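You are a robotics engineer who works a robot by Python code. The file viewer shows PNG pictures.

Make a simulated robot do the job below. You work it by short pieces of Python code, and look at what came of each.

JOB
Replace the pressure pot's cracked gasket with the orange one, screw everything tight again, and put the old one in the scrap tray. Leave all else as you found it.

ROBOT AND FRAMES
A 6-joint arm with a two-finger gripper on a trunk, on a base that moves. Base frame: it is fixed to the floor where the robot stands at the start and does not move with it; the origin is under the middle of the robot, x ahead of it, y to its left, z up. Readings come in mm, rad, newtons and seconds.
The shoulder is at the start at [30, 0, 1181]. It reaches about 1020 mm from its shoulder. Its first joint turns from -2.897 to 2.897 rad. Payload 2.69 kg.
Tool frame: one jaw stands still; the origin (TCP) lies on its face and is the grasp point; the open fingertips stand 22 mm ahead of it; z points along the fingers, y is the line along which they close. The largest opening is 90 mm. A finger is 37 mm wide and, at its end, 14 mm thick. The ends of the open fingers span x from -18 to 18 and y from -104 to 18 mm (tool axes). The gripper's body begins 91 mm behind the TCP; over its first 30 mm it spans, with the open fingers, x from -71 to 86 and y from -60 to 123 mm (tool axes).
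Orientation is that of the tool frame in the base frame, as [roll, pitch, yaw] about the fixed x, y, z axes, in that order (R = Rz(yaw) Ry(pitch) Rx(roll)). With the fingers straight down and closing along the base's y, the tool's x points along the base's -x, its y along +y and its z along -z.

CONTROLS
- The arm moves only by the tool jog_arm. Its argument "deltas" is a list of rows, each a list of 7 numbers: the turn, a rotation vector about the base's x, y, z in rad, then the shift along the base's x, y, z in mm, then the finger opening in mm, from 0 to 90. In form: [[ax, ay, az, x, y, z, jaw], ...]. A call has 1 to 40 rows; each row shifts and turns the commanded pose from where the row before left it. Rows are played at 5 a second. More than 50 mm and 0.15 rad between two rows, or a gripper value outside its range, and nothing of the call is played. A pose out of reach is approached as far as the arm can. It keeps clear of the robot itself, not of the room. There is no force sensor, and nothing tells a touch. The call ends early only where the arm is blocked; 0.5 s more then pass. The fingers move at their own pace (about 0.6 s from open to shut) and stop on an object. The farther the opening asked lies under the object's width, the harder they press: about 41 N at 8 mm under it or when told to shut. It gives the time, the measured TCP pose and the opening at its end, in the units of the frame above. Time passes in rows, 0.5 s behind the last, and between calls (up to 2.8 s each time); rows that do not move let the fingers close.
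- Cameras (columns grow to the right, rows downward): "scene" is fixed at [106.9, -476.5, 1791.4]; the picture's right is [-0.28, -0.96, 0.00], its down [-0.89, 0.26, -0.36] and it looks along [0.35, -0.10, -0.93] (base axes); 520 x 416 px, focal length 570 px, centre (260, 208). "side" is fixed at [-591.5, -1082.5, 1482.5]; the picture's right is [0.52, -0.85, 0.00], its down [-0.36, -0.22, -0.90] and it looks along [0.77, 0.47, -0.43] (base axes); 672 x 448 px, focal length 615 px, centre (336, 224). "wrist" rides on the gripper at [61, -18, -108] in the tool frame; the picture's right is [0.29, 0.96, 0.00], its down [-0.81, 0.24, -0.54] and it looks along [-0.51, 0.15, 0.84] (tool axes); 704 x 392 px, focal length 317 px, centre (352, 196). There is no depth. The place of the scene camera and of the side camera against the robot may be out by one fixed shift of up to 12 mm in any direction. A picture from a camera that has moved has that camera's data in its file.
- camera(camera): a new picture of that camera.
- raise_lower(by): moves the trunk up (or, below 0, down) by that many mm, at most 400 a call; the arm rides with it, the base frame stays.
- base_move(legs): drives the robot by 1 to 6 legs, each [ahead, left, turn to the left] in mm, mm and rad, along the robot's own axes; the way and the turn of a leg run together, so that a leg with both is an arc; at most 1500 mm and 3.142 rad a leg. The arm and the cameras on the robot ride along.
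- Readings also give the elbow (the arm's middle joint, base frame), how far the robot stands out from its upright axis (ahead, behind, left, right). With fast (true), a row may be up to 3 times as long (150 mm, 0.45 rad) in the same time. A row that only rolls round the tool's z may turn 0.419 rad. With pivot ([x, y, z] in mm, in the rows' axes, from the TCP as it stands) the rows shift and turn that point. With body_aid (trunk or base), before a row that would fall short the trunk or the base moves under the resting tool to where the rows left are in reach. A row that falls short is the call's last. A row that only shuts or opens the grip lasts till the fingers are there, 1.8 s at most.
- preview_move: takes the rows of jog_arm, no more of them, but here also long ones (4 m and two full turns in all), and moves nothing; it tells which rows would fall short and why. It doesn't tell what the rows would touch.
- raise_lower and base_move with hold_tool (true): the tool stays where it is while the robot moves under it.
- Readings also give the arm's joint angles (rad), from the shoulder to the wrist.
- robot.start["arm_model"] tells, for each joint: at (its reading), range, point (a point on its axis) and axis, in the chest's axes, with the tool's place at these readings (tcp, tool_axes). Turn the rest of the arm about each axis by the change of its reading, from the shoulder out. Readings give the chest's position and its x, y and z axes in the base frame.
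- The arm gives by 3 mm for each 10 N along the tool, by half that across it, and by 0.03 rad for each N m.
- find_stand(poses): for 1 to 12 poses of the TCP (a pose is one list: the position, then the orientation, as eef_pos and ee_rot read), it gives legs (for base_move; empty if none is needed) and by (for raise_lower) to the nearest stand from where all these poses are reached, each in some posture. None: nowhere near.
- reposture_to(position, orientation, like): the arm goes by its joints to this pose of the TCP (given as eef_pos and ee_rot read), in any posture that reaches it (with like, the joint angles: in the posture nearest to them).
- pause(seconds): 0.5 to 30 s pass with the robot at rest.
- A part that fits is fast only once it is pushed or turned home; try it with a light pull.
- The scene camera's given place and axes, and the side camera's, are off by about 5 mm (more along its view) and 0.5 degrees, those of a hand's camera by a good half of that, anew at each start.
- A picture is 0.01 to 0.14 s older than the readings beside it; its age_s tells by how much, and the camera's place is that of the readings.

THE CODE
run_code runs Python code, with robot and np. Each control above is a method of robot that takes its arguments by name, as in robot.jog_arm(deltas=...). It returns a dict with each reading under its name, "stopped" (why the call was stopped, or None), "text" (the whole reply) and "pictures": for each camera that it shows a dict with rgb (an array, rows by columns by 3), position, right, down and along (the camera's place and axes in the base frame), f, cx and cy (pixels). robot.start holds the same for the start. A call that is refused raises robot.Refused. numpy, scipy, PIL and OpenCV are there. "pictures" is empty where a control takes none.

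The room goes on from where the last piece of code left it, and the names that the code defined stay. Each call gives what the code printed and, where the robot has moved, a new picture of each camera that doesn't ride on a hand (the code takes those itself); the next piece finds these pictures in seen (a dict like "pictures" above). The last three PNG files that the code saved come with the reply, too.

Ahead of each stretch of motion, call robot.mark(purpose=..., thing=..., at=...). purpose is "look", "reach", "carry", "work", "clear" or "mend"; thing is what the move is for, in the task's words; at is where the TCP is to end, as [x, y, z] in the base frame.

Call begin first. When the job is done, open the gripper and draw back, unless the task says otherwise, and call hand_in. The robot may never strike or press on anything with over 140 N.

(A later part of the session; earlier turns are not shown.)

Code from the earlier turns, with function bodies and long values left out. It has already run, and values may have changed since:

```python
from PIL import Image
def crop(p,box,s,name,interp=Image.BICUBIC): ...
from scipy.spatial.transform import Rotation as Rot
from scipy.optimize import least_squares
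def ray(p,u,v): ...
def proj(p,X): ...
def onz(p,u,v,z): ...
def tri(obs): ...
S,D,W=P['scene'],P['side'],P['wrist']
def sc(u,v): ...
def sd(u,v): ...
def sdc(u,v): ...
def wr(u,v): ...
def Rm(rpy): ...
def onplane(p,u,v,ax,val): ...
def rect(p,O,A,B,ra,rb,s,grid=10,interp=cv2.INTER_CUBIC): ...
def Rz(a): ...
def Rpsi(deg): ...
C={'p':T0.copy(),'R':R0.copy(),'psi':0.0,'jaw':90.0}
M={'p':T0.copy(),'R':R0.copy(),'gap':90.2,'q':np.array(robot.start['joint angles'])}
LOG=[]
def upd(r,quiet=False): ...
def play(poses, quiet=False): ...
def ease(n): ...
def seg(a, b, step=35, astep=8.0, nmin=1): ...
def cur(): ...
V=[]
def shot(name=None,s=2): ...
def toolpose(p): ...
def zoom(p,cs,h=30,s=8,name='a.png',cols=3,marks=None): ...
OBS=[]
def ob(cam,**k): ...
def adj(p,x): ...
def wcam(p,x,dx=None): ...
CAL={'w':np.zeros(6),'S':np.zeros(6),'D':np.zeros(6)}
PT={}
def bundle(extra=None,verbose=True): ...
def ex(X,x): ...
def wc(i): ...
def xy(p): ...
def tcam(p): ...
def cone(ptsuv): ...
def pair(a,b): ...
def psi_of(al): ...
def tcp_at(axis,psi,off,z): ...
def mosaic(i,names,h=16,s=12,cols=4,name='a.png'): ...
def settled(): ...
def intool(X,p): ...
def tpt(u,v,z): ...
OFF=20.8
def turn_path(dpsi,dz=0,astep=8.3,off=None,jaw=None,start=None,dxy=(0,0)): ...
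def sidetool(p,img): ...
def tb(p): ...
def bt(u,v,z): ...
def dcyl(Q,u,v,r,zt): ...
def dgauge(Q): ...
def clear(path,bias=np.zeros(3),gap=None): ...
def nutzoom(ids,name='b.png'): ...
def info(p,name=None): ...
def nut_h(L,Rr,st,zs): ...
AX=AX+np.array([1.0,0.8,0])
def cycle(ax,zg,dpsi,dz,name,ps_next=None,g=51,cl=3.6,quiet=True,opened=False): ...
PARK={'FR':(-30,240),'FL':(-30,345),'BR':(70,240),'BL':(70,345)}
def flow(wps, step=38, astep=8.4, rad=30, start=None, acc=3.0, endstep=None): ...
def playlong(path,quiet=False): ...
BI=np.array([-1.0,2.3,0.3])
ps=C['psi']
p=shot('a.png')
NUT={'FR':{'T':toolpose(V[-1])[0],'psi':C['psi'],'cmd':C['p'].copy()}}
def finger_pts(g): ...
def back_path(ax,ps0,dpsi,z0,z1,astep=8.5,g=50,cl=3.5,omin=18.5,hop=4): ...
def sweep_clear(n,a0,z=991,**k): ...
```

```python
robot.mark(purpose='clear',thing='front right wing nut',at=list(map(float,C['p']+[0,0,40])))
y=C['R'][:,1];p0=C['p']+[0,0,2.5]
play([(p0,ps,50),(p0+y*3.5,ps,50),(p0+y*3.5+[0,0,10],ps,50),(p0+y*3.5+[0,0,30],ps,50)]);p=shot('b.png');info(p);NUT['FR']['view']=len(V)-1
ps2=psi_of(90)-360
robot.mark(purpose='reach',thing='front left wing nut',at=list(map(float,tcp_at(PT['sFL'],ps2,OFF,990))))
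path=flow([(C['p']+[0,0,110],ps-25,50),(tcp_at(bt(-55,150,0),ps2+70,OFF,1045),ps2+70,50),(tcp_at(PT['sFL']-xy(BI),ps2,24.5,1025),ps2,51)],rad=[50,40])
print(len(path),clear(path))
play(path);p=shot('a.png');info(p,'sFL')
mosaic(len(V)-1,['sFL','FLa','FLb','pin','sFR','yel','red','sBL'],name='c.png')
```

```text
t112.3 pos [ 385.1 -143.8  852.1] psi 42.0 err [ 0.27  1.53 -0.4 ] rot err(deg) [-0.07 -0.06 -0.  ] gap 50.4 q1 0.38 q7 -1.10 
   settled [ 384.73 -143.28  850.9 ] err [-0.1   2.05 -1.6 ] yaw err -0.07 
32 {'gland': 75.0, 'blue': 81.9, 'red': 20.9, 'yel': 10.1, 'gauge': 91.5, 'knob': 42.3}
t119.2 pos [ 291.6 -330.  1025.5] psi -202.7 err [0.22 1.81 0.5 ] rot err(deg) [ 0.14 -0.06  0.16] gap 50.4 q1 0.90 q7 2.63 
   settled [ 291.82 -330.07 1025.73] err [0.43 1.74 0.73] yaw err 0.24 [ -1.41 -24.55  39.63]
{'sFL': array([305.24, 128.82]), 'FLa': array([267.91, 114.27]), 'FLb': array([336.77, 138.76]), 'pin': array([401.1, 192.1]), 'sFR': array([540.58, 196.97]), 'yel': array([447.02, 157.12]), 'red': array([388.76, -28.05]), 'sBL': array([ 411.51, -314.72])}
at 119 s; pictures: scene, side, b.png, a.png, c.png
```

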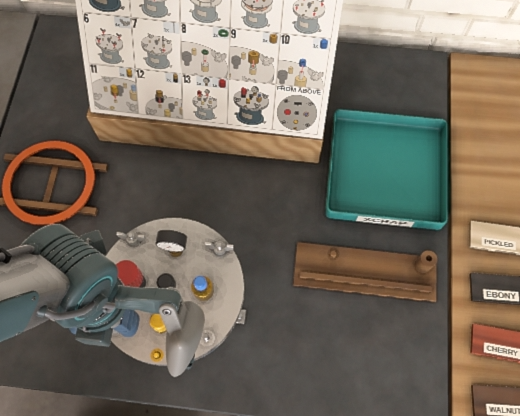

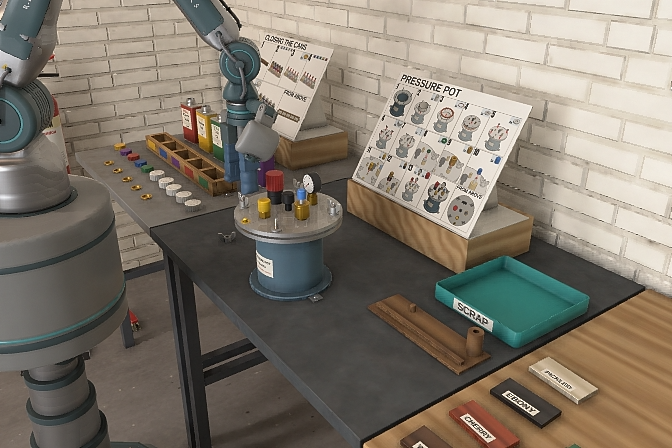

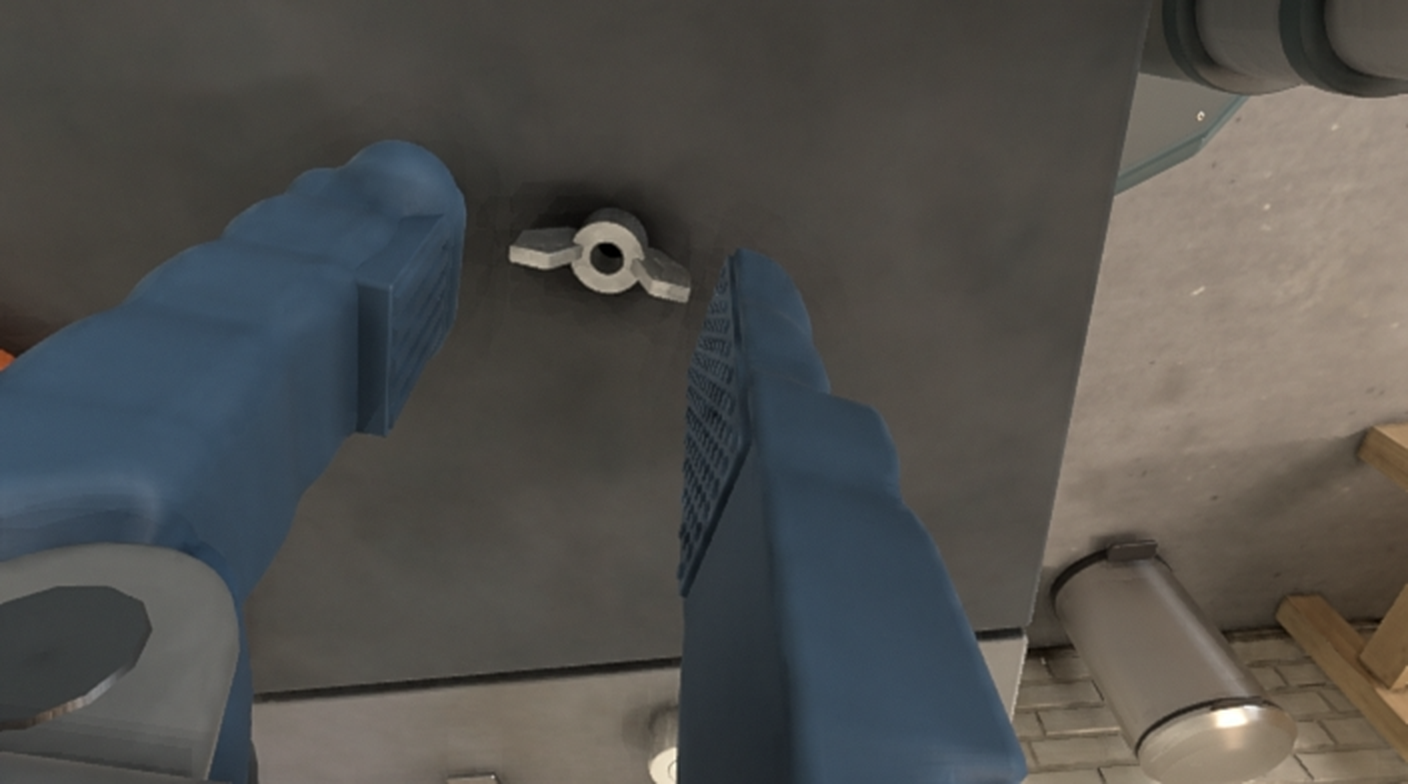

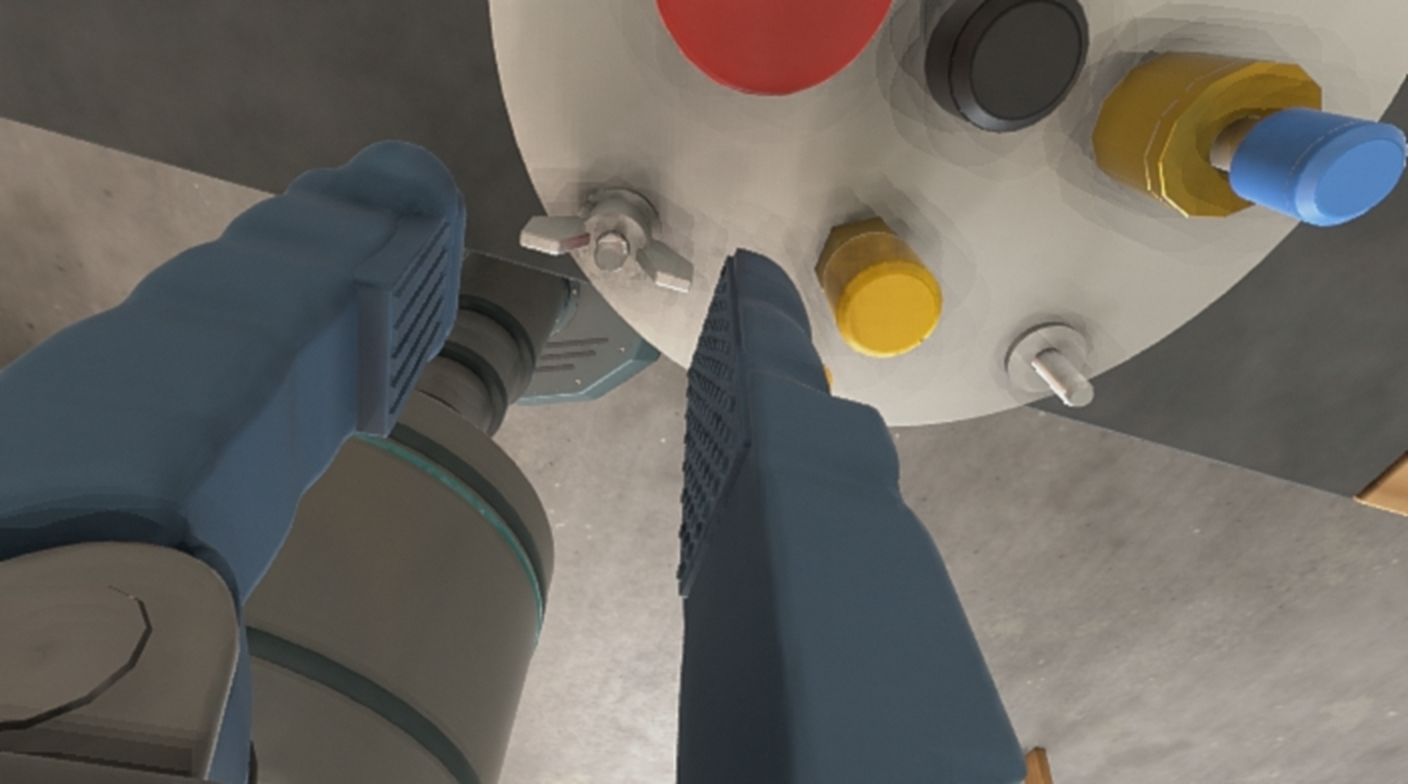

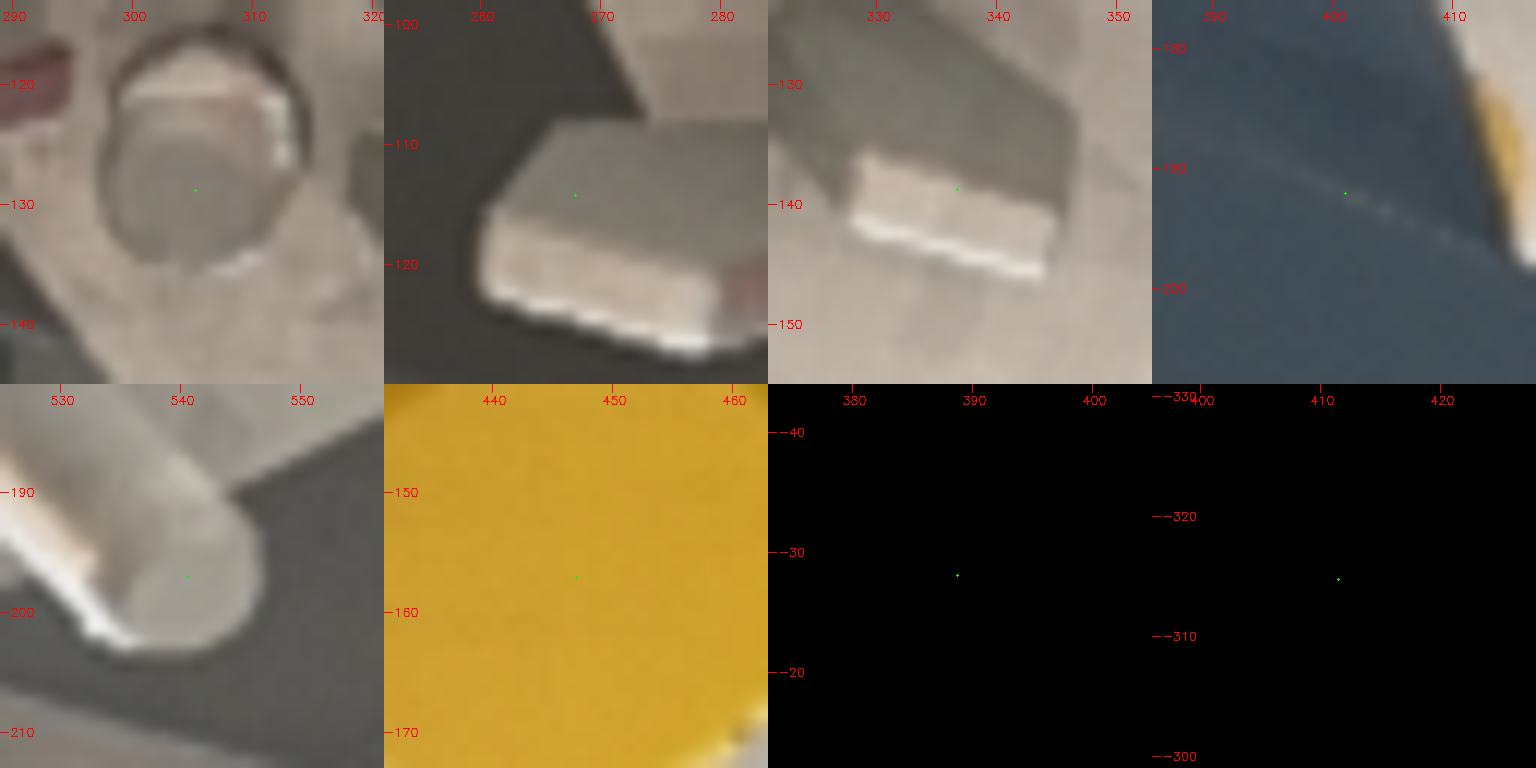

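```python
i=len(V)-1
ob(i,sFL=(304.3,129.8),sFR=(540.8,198),yel=(445.5,156.5,0.8),knob=(513.5,26.3,0.8),blue=(678.5,86.5,1))
import inspect
_b=bundle
def bundle(extra=None,verbose=True):
    names=sorted({o[1] for o in OBS});names=[n for n in names if sum(o[1]==n for o in OBS)>=2]
    vs=sorted({o[0] for o in OBS if not isinstance(o[0],str)})
    def cams(x):
        c={'S':adj(S,x[6:12]),'D':adj(D,x[12:18])}
        for j,i in enumerate(vs): c[i]=wcam(V[i],x[:6],x[18+6*j:24+6*j])
        return c
    n0=18+6*len(vs)
    x0=np.r_[CAL['w'],CAL['S'],CAL['D'],np.zeros(6*len(vs))];c=cams(x0)
    x0=np.r_[x0,np.concatenate([tri([(c[o[0]],*o[2]) for o in OBS if o[1]==n])[0] for n in names])]
    sig=np.r_[[2]*3,[0.004]*3,[8]*3,[0.007]*3,[8]*3,[0.007]*3,([0.65]*3+[0.002]*3)*len(vs)]
    ob_=[o for o in OBS if o[1] in names]
    def f(x):
        c=cams(x);X=dict(zip(names,x[n0:].reshape(-1,3)))
        r=[(proj(c[o[0]],X[o[1]])-o[2])/o[3] for o in ob_]
        return np.concatenate(r+[x[:n0]/sig]+([extra(X,x)] if extra else []))
    s=least_squares(f,x0,loss='soft_l1',f_scale=2,x_scale=np.r_[sig,np.ones(len(x0)-n0)])
    x=s.x;CAL['w'],CAL['S'],CAL['D']=x[:6],x[6:12],x[12:18]
    PT.update(dict(zip(names,x[n0:].reshape(-1,3))))
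    for j,i in enumerate(vs): V[i]['dx']=x[18+6*j:24+6*j]
    if verbose:
        sd_=np.sqrt(np.diag(np.linalg.inv(s.jac.T@s.jac)))
        for k,i in(('w',0),('S',6),('D',12)): print(k,CAL[k][:3],np.degrees(CAL[k][3:]),'sd',sd_[i:i+3],np.degrees(sd_[i+3:i+6]))
        print({n:PT[n] for n in names if n[0]=='s' or n in('knob','pin')})
        print({i:V[i]['dx'][:3] for i in vs})
        r=f(x)[:2*len(ob_)].reshape(-1,2);print('rms',np.sqrt((r**2).mean()))
        for o,e in zip(ob_,r):
            if np.abs(e).max()>2: print('out',o[0],o[1],e*o[3])
    return s
def wc(i): return wcam(V[i],CAL['w'],V[i].get('dx'))
s=bundle(ex)
print(tpt(304.3,129.8,intool(PT['sFL'],V[i])[2]))
AXS={'FR':AX.copy()}
AX=C['p']+C['R']@np.array([-1.1,-24.6,0]);AXS['FL']=AX.copy();print(AX,PT['sFL']-AX)
def descend_grip(ax,ps,zg,g=50,cl=3.6):
    path=seg(cur(),(tcp_at(ax,ps,OFF+cl,zg),ps,g),step=12)
    path+=[(tcp_at(ax,ps,OFF+1.2,zg),ps,46),(tcp_at(ax,ps,OFF,zg),ps,43),(tcp_at(ax,ps,OFF,zg),ps,28)]
    r=play(path);assert 38.5<M['gap']<42.5 and not r['stopped']
descend_grip(AX,C['psi'],989.5);p=shot();info(p,'sFL')
robot.mark(purpose='work',thing='front left wing nut',at=list(map(float,tcp_at(PT['sFL'],C['psi']+168,OFF,991))))
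play(turn_path(168,dz=0.6,astep=8.5));p=shot('a.png');info(p,'sFL')
nutzoom([len(V)-2,len(V)-1])
```

```text
w [-1.93  0.71 -0.22] [ 0.12  0.07 -0.19] sd [0.44 0.4  1.93] [0.08 0.09 0.15]
S [0.41 2.53 0.36] [ 0.43 -0.17 -0.11] sd [3.64 3.85 3.65] [0.24 0.24 0.19]
D [-1.4   1.82 -3.91] [-0.14  0.13 -0.01] sd [4.84 5.23 5.44] [0.2  0.24 0.22]
{'knob': array([ 336.27, -393.93,  999.63]), 'pin': array([ 246.74, -355.28,  965.85]), 'sBL': array([ 422.83, -358.53,  986.27]), 'sBR': array([ 371.3 , -481.21,  986.31]), 'sFL': array([ 300.17, -306.97,  986.32]), 'sFR': array([ 248.62, -429.63,  986.25])}
{0: array([-0.3 ,  0.12, -0.11]), 1: array([-0.32, -0.01, -0.09]), 2: array([ 0.51,  0.3 , -0.13]), 3: array([-0.06, -0.05,  0.39]), 6: array([ 0.53, -0.32, -0.16]), 8: array([0.15, 0.16, 0.5 ]), 10: array([-0.35, -0.15,  0.48]), 29: array([-0.1 , -0.08, -0.96])}
rms 0.53029550947188
out 1 knob [-1.13  0.31]
[ -1.82 -24.73  39.36]
[ 299.87 -308.69 1025.  ] [  0.29   1.72 -38.68]
t121.0 pos [ 291.  -324.7  989.9] psi -202.7 err [-0.84  3.18  0.4 ] rot err(deg) [0.28 0.13 0.21] gap 40.5 q1 0.90 q7 2.64 
   settled [ 293.16 -327.18  989.55] err [1.33 0.69 0.05] yaw err 0.29 [ -1.22 -21.35   3.23]
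t125.7 pos [ 314.1 -291.4  990.5] psi -34.7 err [2.38 0.2  0.4 ] rot err(deg) [-0.3  -0.07  0.32] gap 40.5 q1 0.80 q7 -0.19 
   settled [ 312.97 -289.32  990.87] err [1.25 2.28 0.77] yaw err 0.37 [  0.62 -21.79   4.59]
at 126 s; pictures: scene, side, a.png, b.png
```

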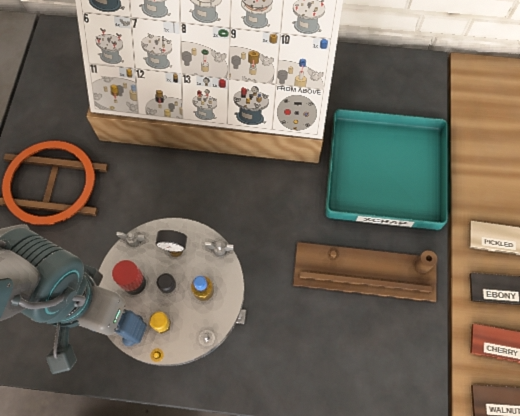

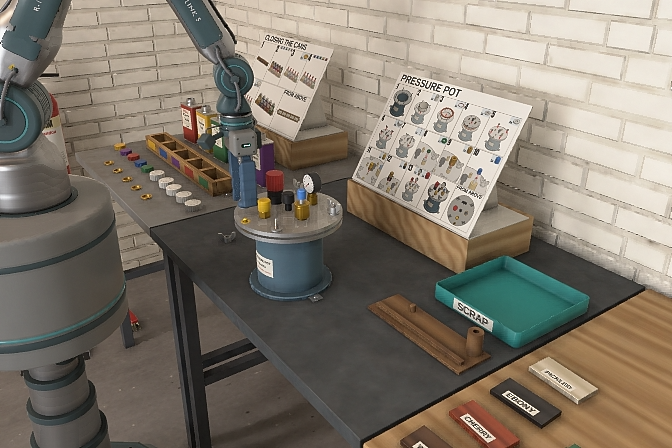

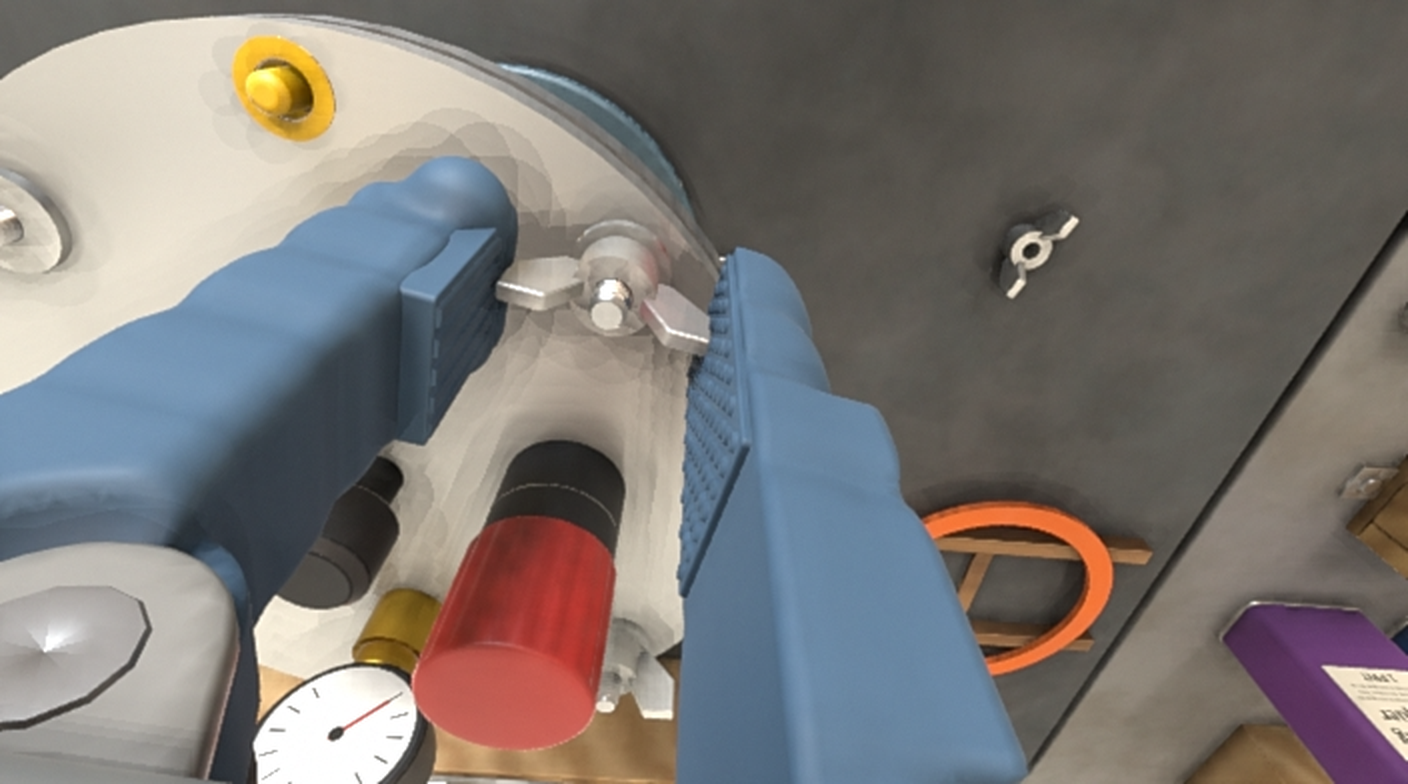

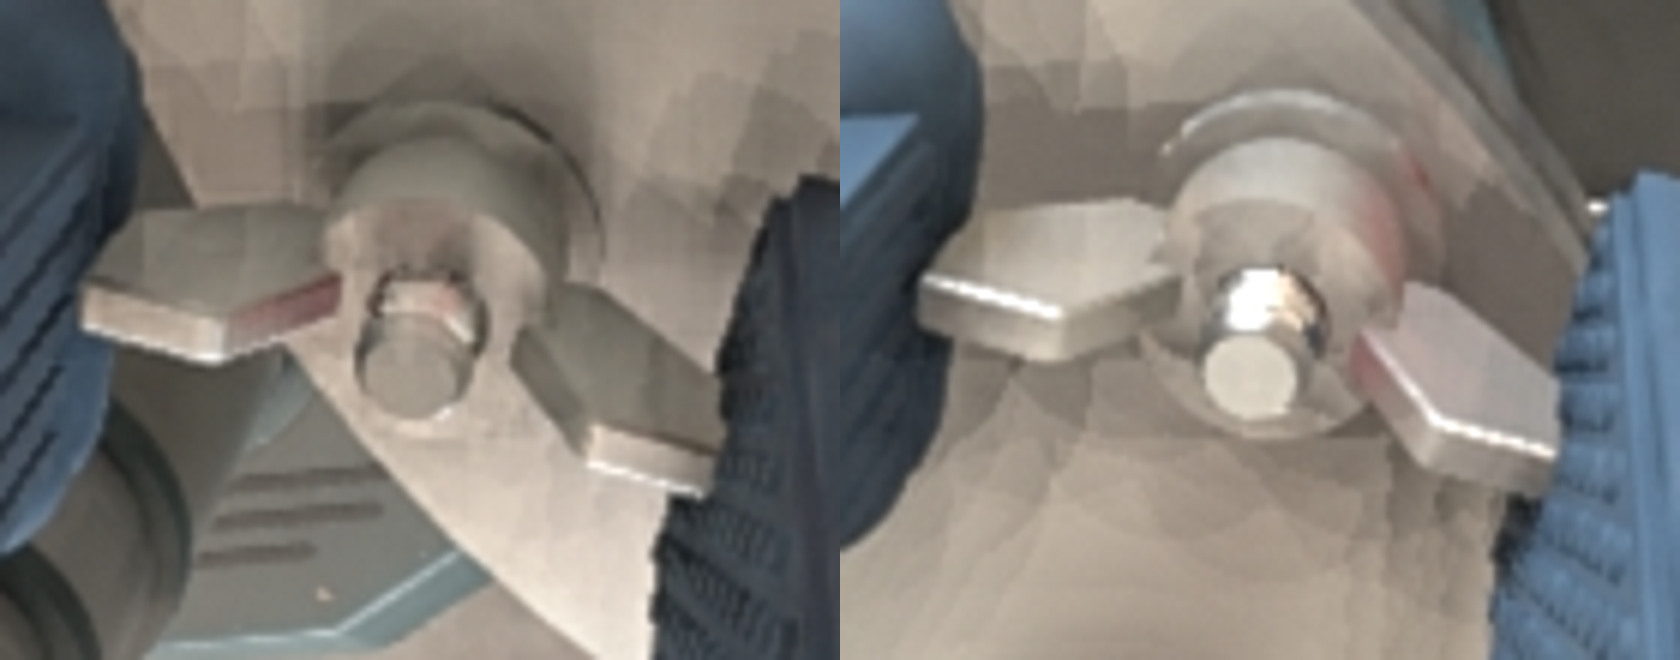

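```python
def cycle(ax,zg,dpsi,dz,ps_next=None,quiet=True,opened=False,**k):
    ps0=C['psi'];back=-np.sign(dpsi)*180 if ps_next is None else ps_next-ps0
    path=back_path(ax,ps0,back,C['p'][2],zg,**k)
    if opened: path=path[2:]
    ps=ps0+back
    path+=[(tcp_at(ax,ps,OFF+1.2,zg),ps,46),(tcp_at(ax,ps,OFF,zg),ps,43),(tcp_at(ax,ps,OFF,zg),ps,28)]
    r=play(path,quiet);e0=M['e'].copy();g0=M['gap']
    assert 39<M['gap']<42 and not r['stopped'],M['gap']
    r=play(turn_path(dpsi,dz=dz,astep=8.5),quiet);p=shot();T,R=toolpose(p)
    ye=np.degrees(Rot.from_matrix(R@C['R'].T).as_rotvec()[2])
    print('t%.0f grip err'%r['clock'],e0,'gap',g0,'| end err',M['e'],'settled',T-C['p'],'z %.1f yaw %.2f %.2f gap'%(T[2],np.degrees(M['er'][2]),ye),M['gap'])
    assert not r['stopped'] and 39<M['gap']<42
    return (M['e'][2]+T[2]-C['p'][2])/2,ye
def strip(ids,name='b.png',cols=4,s=3):
    t=[np.array(Image.fromarray(V[j]['rgb']).crop((235,95,375,205)).resize((140*s,110*s),Image.BICUBIC)) for j in ids]
    while len(t)%cols:t.append(np.zeros_like(t[0]))
    Image.fromarray(np.vstack([np.hstack(t[i:i+cols]) for i in range(0,len(t),cols)])).save(name)
AX=AX+np.array([0.3,0,0]);AXS['FL']=AX.copy()
ids=[len(V)-1];zg=989.8
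for k in range(3):
    cycle(AX,zg,180,0.63,omin=22,hop=0);ids.append(len(V)-1);zg+=0.63
strip(ids)
```

```text
t137 grip err [1.48 1.19 0.7 ] gap 40.5 | end err [1.08 1.9  0.17] settled [-0.7   1.93 -0.97] z 989.5 yaw 0.15 0.30 gap 40.5
t148 grip err [0.98 2.09 0.37] gap 40.5 | end err [ 0.98  0.8  -0.06] settled [ 0.31  2.81 -2.28] z 988.8 yaw 0.43 0.60 gap 40.5
t159 grip err [ 0.98  1.39 -2.46] gap 39.7 | end err [ 1.18  1.5  -4.39] settled [ 0.28  3.07 -5.57] z 986.1 yaw 0.26 0.49 gap 39.1
at 159 s; pictures: scene, side, b.png
```

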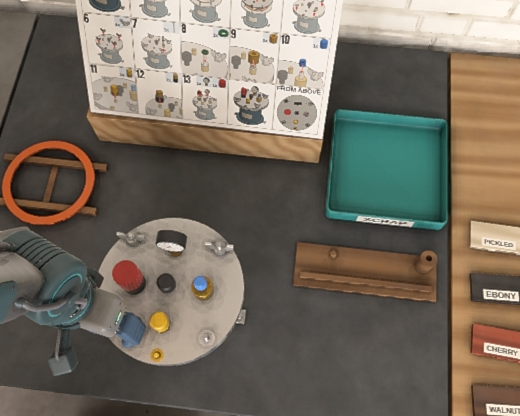

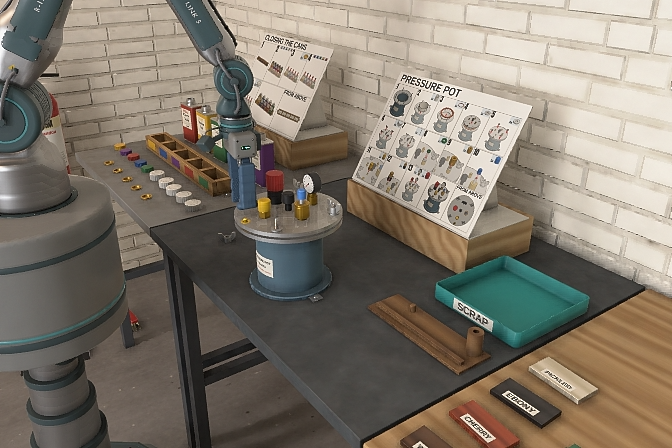

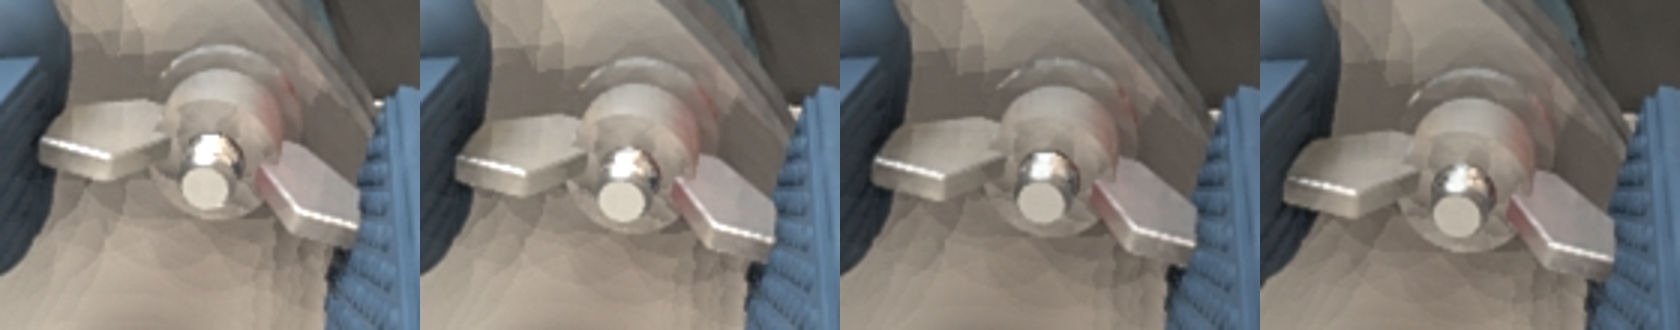

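```python
ids=[len(V)-1];tot=168+540
for k in range(3):
    cycle(AX,991.5+tot/288,180,0.63,omin=22,hop=0);ids.append(len(V)-1);tot+=180
cycle(AX,991.5+tot/288,225,4.5,omin=22,hop=0);ids.append(len(V)-1);tot+=225
print(tot)
strip(ids[1:])
```

```text
t170 grip err [0.88 1.29 0.44] gap 40.5 | end err [0.48 0.1  0.11] settled [-1.42  1.96 -2.13] z 992.5 yaw -0.20 -0.02 gap 40.5
t181 grip err [ 0.58  1.39 -2.88] gap 40.5 | end err [ 0.48 -0.3  -2.11] settled [ 0.77  2.08 -3.39] z 991.8 yaw 0.09 0.06 gap 40.5
t192 grip err [ 1.48  1.29 -1.41] gap 40.5 | end err [ 0.98  0.4  -2.94] settled [ 0.73  2.51 -3.81] z 992.0 yaw 0.03 0.13 gap 40.5
t205 grip err [ 1.58  0.89 -4.63] gap 39.7 | end err [ 1.43  0.93 -1.83] settled [-0.62  0.87 -3.59] z 996.7 yaw -0.21 -0.15 gap 39.1
1473
at 205 s; pictures: scene, side, b.png
```

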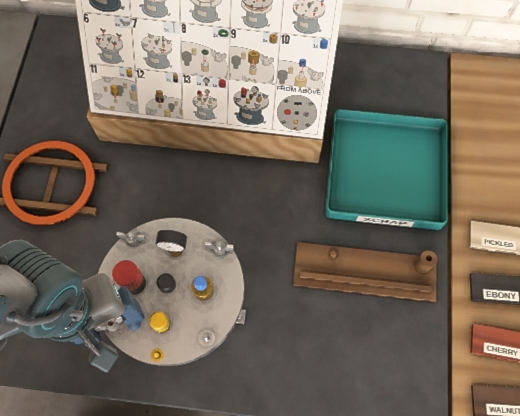

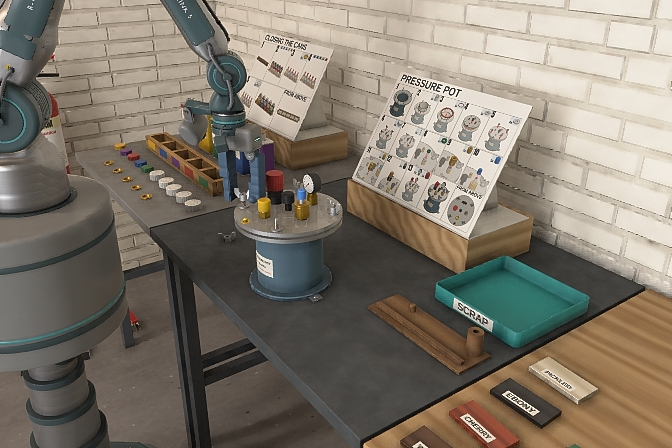

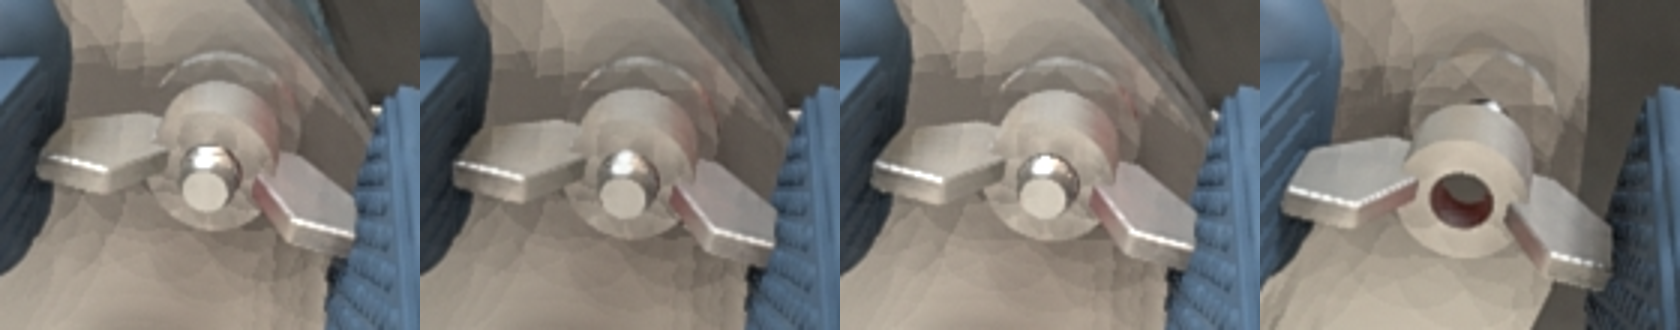

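```python
print(M['r']['text'])
for l in LOG: print('%.0f'%l[0],l[1],'%.0f'%l[2],l[3]-l[1],l[5])
nutzoom([NUT['FR']['view']-1,len(V)-1])
crop(robot.camera(camera='side')['pictures']['side'],(215,160,285,220),14,'c.png',Image.LANCZOS)
```

```text
clock: 204.8
eef_pos: [297.9, -287.3, 998.5]
ee_rot: [3.138, -0.003, -2.966]
finger_gap: 39.1
joint angles: [0.82, 0.356, 0.0, 2.29, -0.003, 0.499, -0.993]
elbow: [151.0, -129.8, 1548.4]
joints allow a turn about the tool's z of: [4.014, -1.92]
trunk travel left (down, up): [-250.0, 290.0]
robot x, y, heading: [-0.8, -3.9, -0.0]
stands out: [364.0, 270.0, 270.0, 351.0]
chest position: [1.6, -1.2, 1181.0]
chest axes: [[1.0, 0.0001, -0.001], [-0.0001, 1.0, 0.0014], [0.001, -0.0014, 1.0]]
3 [ 139.28 -440.73 1091.1 ] -41 [-1.78  3.23  3.3 ] 69.9
6 [ 250. -436. 1075.] -112 [0.9 1.7 0.9] 33.6
9 [ 258.37 -406.26 1030.  ] -23 [-1.07  0.16  2.1 ] 51.6
11 [ 259.49 -409.06  988.  ] -23 [-0.59  1.66  1.  ] 51.6
12 [ 257.77 -413.11  988.  ] -23 [-0.67  2.41  1.3 ] 40.3
14 [ 235.73 -416.82  988.4 ] 42 [-1.23  0.82  0.7 ] 40.3
20 [ 265.99 -450.39  988.4 ] -138 [-0.99  1.59  1.8 ] 50.3
21 [ 263.18 -447.27  987.9 ] -138 [-1.18  1.67  2.2 ] 40.5
26 [ 235.73 -416.82  989.9 ] 42 [-0.03  2.92  2.2 ] 40.5
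32 [ 262.78 -448.01  989.  ] -138 [-1.78  2.01  2.2 ] 40.5
37 [ 234.93 -417.12  993.5 ] 42 [ 1.37  3.32 -2.1 ] 40.5
43 [ 262.48 -448.01  988.5 ] -138 [-0.88  3.01  1.6 ] 40.5
48 [ 234.63 -417.12  994.  ] 42 [ 1.17  3.32 -4.4 ] 40.5
54 [ 262.48 -448.01  988.5 ] -138 [-1.28  1.51  1.2 ] 40.0
60 [ 234.63 -417.12  994.  ] 42 [-0.23  4.12 -6.1 ] 39.5
66 [ 262.48 -448.01  993.  ] -138 [-1.88  1.71  2.6 ] 40.2
71 [ 234.63 -417.12  998.  ] 42 [ 1.07  3.32 -2.5 ] 40.2
77 [ 262.48 -448.01  994.  ] -138 [-0.98  2.51  1.7 ] 40.2
82 [ 234.63 -417.12  999.  ] 42 [ 1.87  3.02 -2.2 ] 40.2
83 [ 232.22 -414.44  993.5 ] 42 [-1.72  2.14  2.9 ] 50.5
89 [ 263.48 -447.21  992.3 ] -138 [-1.18  4.01  4.  ] 40.3
94 [ 235.63 -416.32  997.3 ] 42 [-1.53  1.72 -0.4 ] 40.3
100 [ 263.48 -447.21  992.93] -138 [-0.38  3.01  1.37] 40.3
105 [ 235.63 -416.32  997.93] 42 [0.17 2.52 1.87] 40.3
106 [ 235.63 -416.32 1029.93] 42 [0.87 2.12 2.67] 40.3
110 [ 387.18 -147.93  832.  ] 42 [-1.08  4.03 -0.9 ] 40.3
111 [ 387.18 -147.93  820.  ] 42 [1.12 2.43 4.  ] 40.3
112 [ 384.83 -145.33  852.5 ] 42 [ 0.27  1.53 -0.4 ] 50.4
119 [ 291.38 -331.81 1025.  ] -203 [0.22 1.81 0.5 ] 50.4
121 [ 291.84 -327.88  989.5 ] -203 [-0.84  3.18  0.4 ] 40.5
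126 [ 311.72 -291.6   990.1 ] -35 [2.38 0.2  0.4 ] 40.5
132 [ 288.32 -325.79  989.8 ] -215 [1.48 1.19 0.7 ] 40.5
137 [ 312.02 -291.6   990.43] -35 [1.08 1.9  0.17] 40.5
143 [ 288.32 -325.79  990.43] -215 [0.98 2.09 0.37] 40.5
148 [ 312.02 -291.6   991.06] -35 [ 0.98  0.8  -0.06] 40.5
154 [ 288.32 -325.79  991.06] -215 [ 0.98  1.39 -2.46] 39.7
159 [ 312.02 -291.6   991.69] -35 [ 1.18  1.5  -4.39] 39.1
165 [ 288.32 -325.79  993.96] -215 [0.88 1.29 0.44] 40.5
170 [ 312.02 -291.6   994.59] -35 [0.48 0.1  0.11] 40.5
176 [ 288.32 -325.79  994.58] -215 [ 0.58  1.39 -2.88] 40.5
181 [ 312.02 -291.6   995.21] -35 [ 0.48 -0.3  -2.11] 40.5
187 [ 288.32 -325.79  995.21] -215 [ 1.48  1.29 -1.41] 40.5
192 [ 312.02 -291.6   995.84] -35 [ 0.98  0.4  -2.94] 40.5
199 [ 288.32 -325.79  995.83] -215 [ 1.58  0.89 -4.63] 39.7
205 [ 296.47 -288.23 1000.33] 10 [ 1.43  0.93 -1.83] 39.1
at 205 s; pictures: b.png, c.png
```

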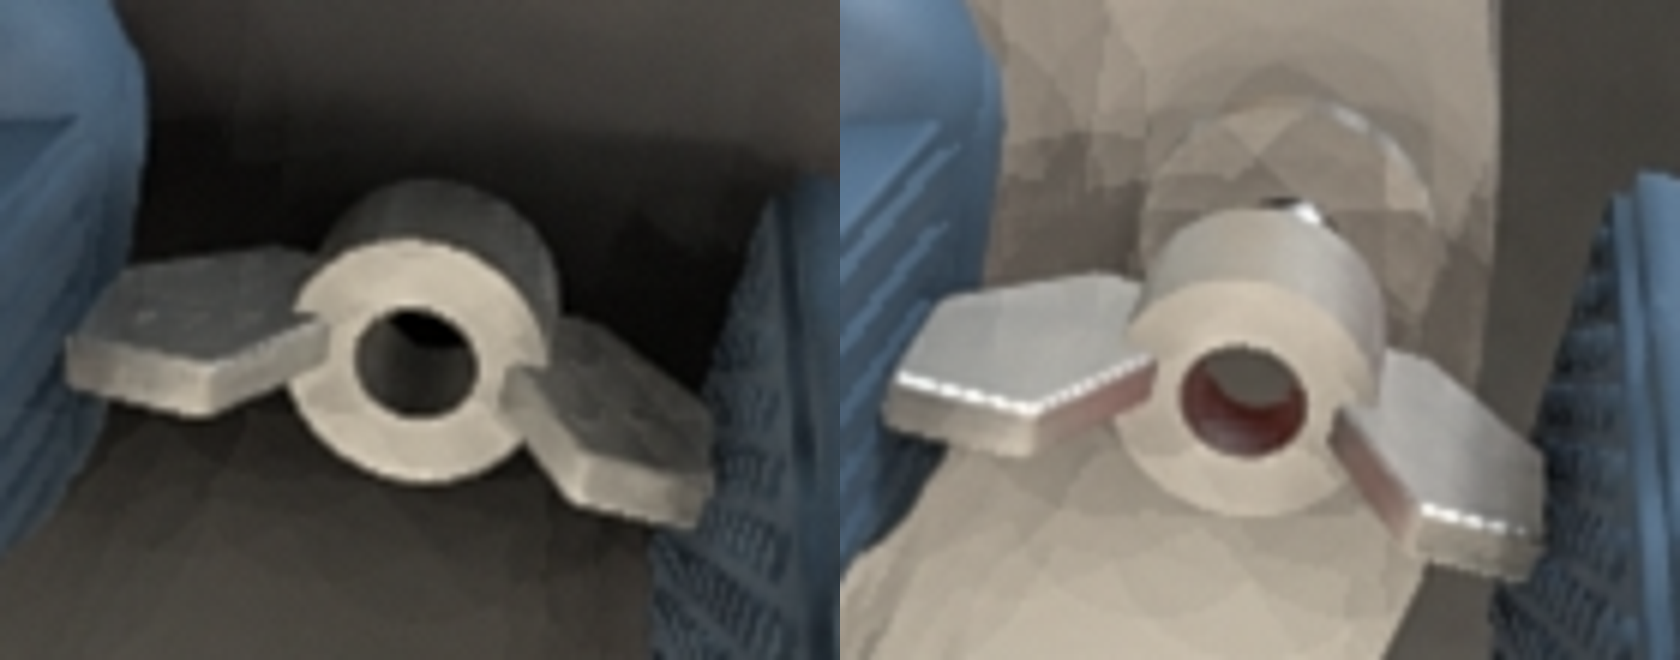

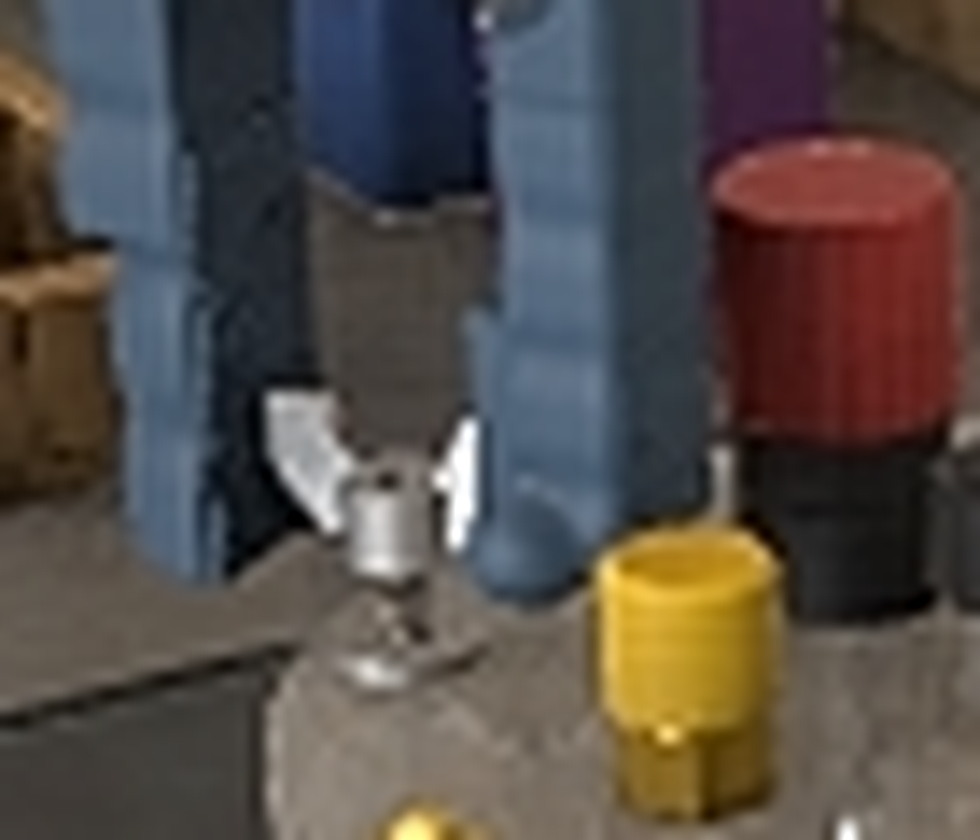

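```python
ps=C['psi'];ax=bt(*PARK['FL'],0)-xy(BI);ps2=42
robot.mark(purpose='carry',thing='front left wing nut',at=list(map(float,tcp_at(ax,ps2,OFF,820))))
path=seg(cur(),(C['p']+[0,0,24],ps,28),step=9)[:-1]
path+=flow([(np.r_[C['p'][:2],1050],ps,28),(tcp_at(bt(-50,250,0),ps2,OFF,1030),ps2,28),(tcp_at(ax,ps2,OFF,930),ps2,28),(tcp_at(ax,ps2,OFF,830),ps2,28)],rad=[20,60,50],start=path[-1])
print(len(path),clear(path,gap=40.3))
play(path);p=shot('a.png');info(p)
```

```text
16 {'gland': 73.1, 'blue': 80.1, 'red': 14.5, 'yel': 8.0, 'gauge': 77.4, 'knob': 33.3}
t209.1 pos [431.1 -47.6 823.8] psi 42.0 err [ 3.34  3.48 -6.2 ] rot err(deg) [-0.2  -0.18  0.09] gap 39.1 q1 0.12 q7 -0.83 
   settled [429.52 -47.25 823.93] err [ 1.76  3.83 -6.07] yaw err 0.12
at 209 s; pictures: scene, side, a.png
```

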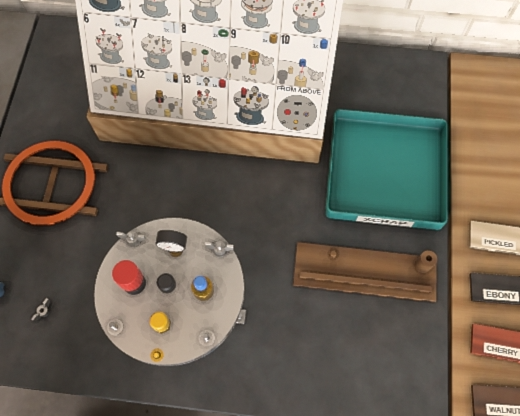

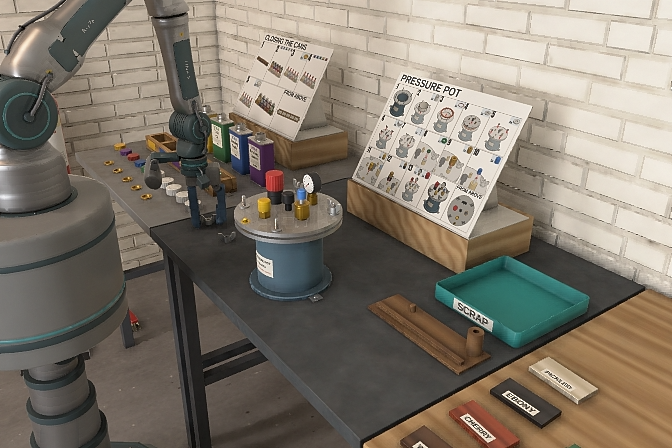

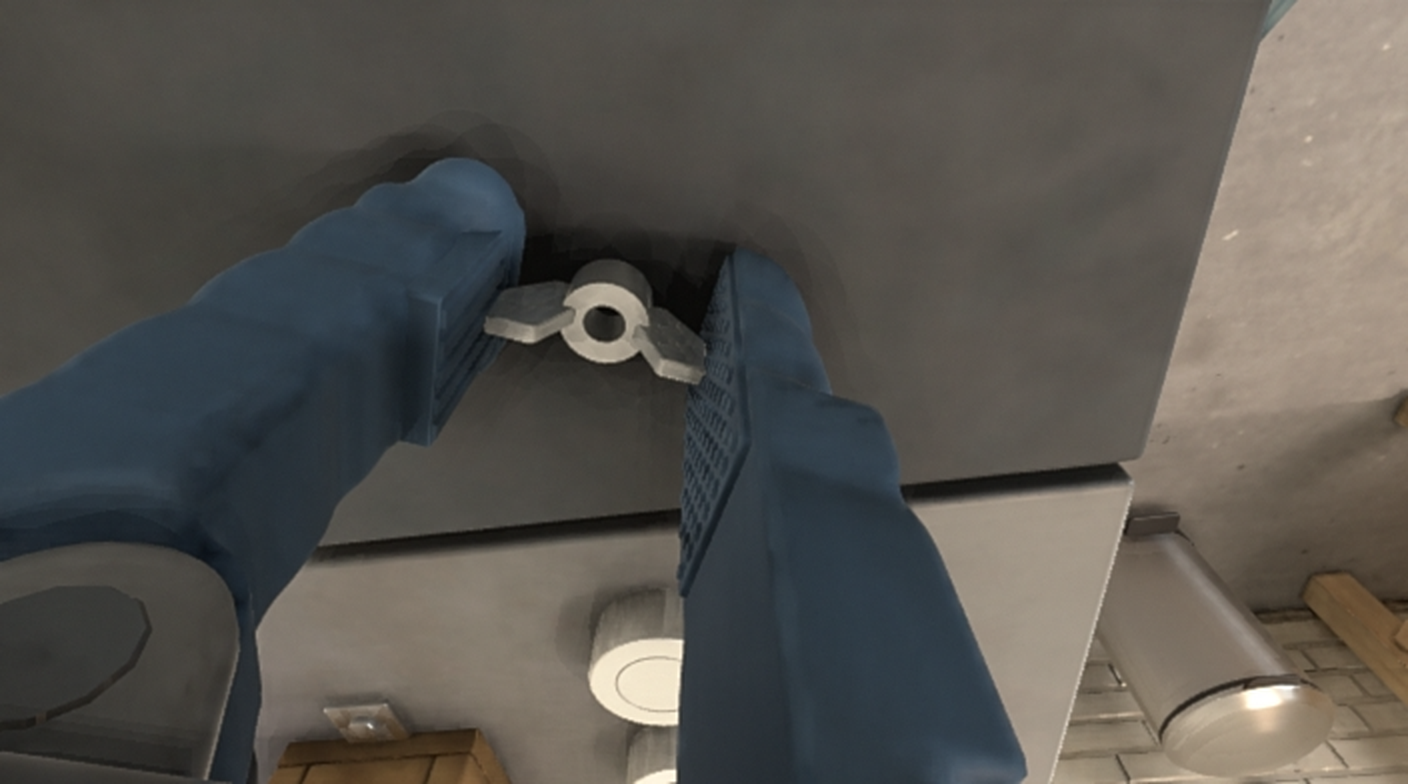

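```python
def play(poses,quiet=False):
    rows=[];p=C['p'].copy();R=C['R'].copy()
    for ps in poses:
        pn=np.asarray(ps[0],float);Rn=ps[3] if len(ps)>3 else Rpsi(ps[1])
        rv=np.round(Rot.from_matrix(Rn@R.T).as_rotvec(),3);d=np.round(pn-p,1)
        rows.append([*map(float,rv),*map(float,d),round(float(ps[2]),1)]);p=p+d;R=Rot.from_rotvec(rv).as_matrix()@R
    assert len(rows)<=40,len(rows)
    r=robot.jog_arm(deltas=rows)
    C['p']=p;C['R']=R;C['psi']=poses[-1][1];C['jaw']=poses[-1][2]
    upd(r,quiet);return r
C['p']=(M['p']+toolpose(V[-1])[0])/2;BI=np.zeros(3)
ps=C['psi']
play(seg(cur(),(np.r_[C['p'][:2],818.5],ps,28),step=2.5));p=shot('a.png');info(p)
crop(robot.camera(camera='side')['pictures']['side'],(175,195,245,245),14,'c.png',Image.LANCZOS)
```

```text
t209.9 pos [431.3 -50.2 822.8] psi 42.0 err [ 0.99 -2.78  4.34] rot err(deg) [-0.11 -0.1   0.09] gap 39.1 q1 0.12 q7 -0.83 
   settled [429.12 -50.03 820.84] err [-1.18 -2.6   2.38] yaw err 0.10
at 210 s; pictures: scene, side, a.png, c.png
```

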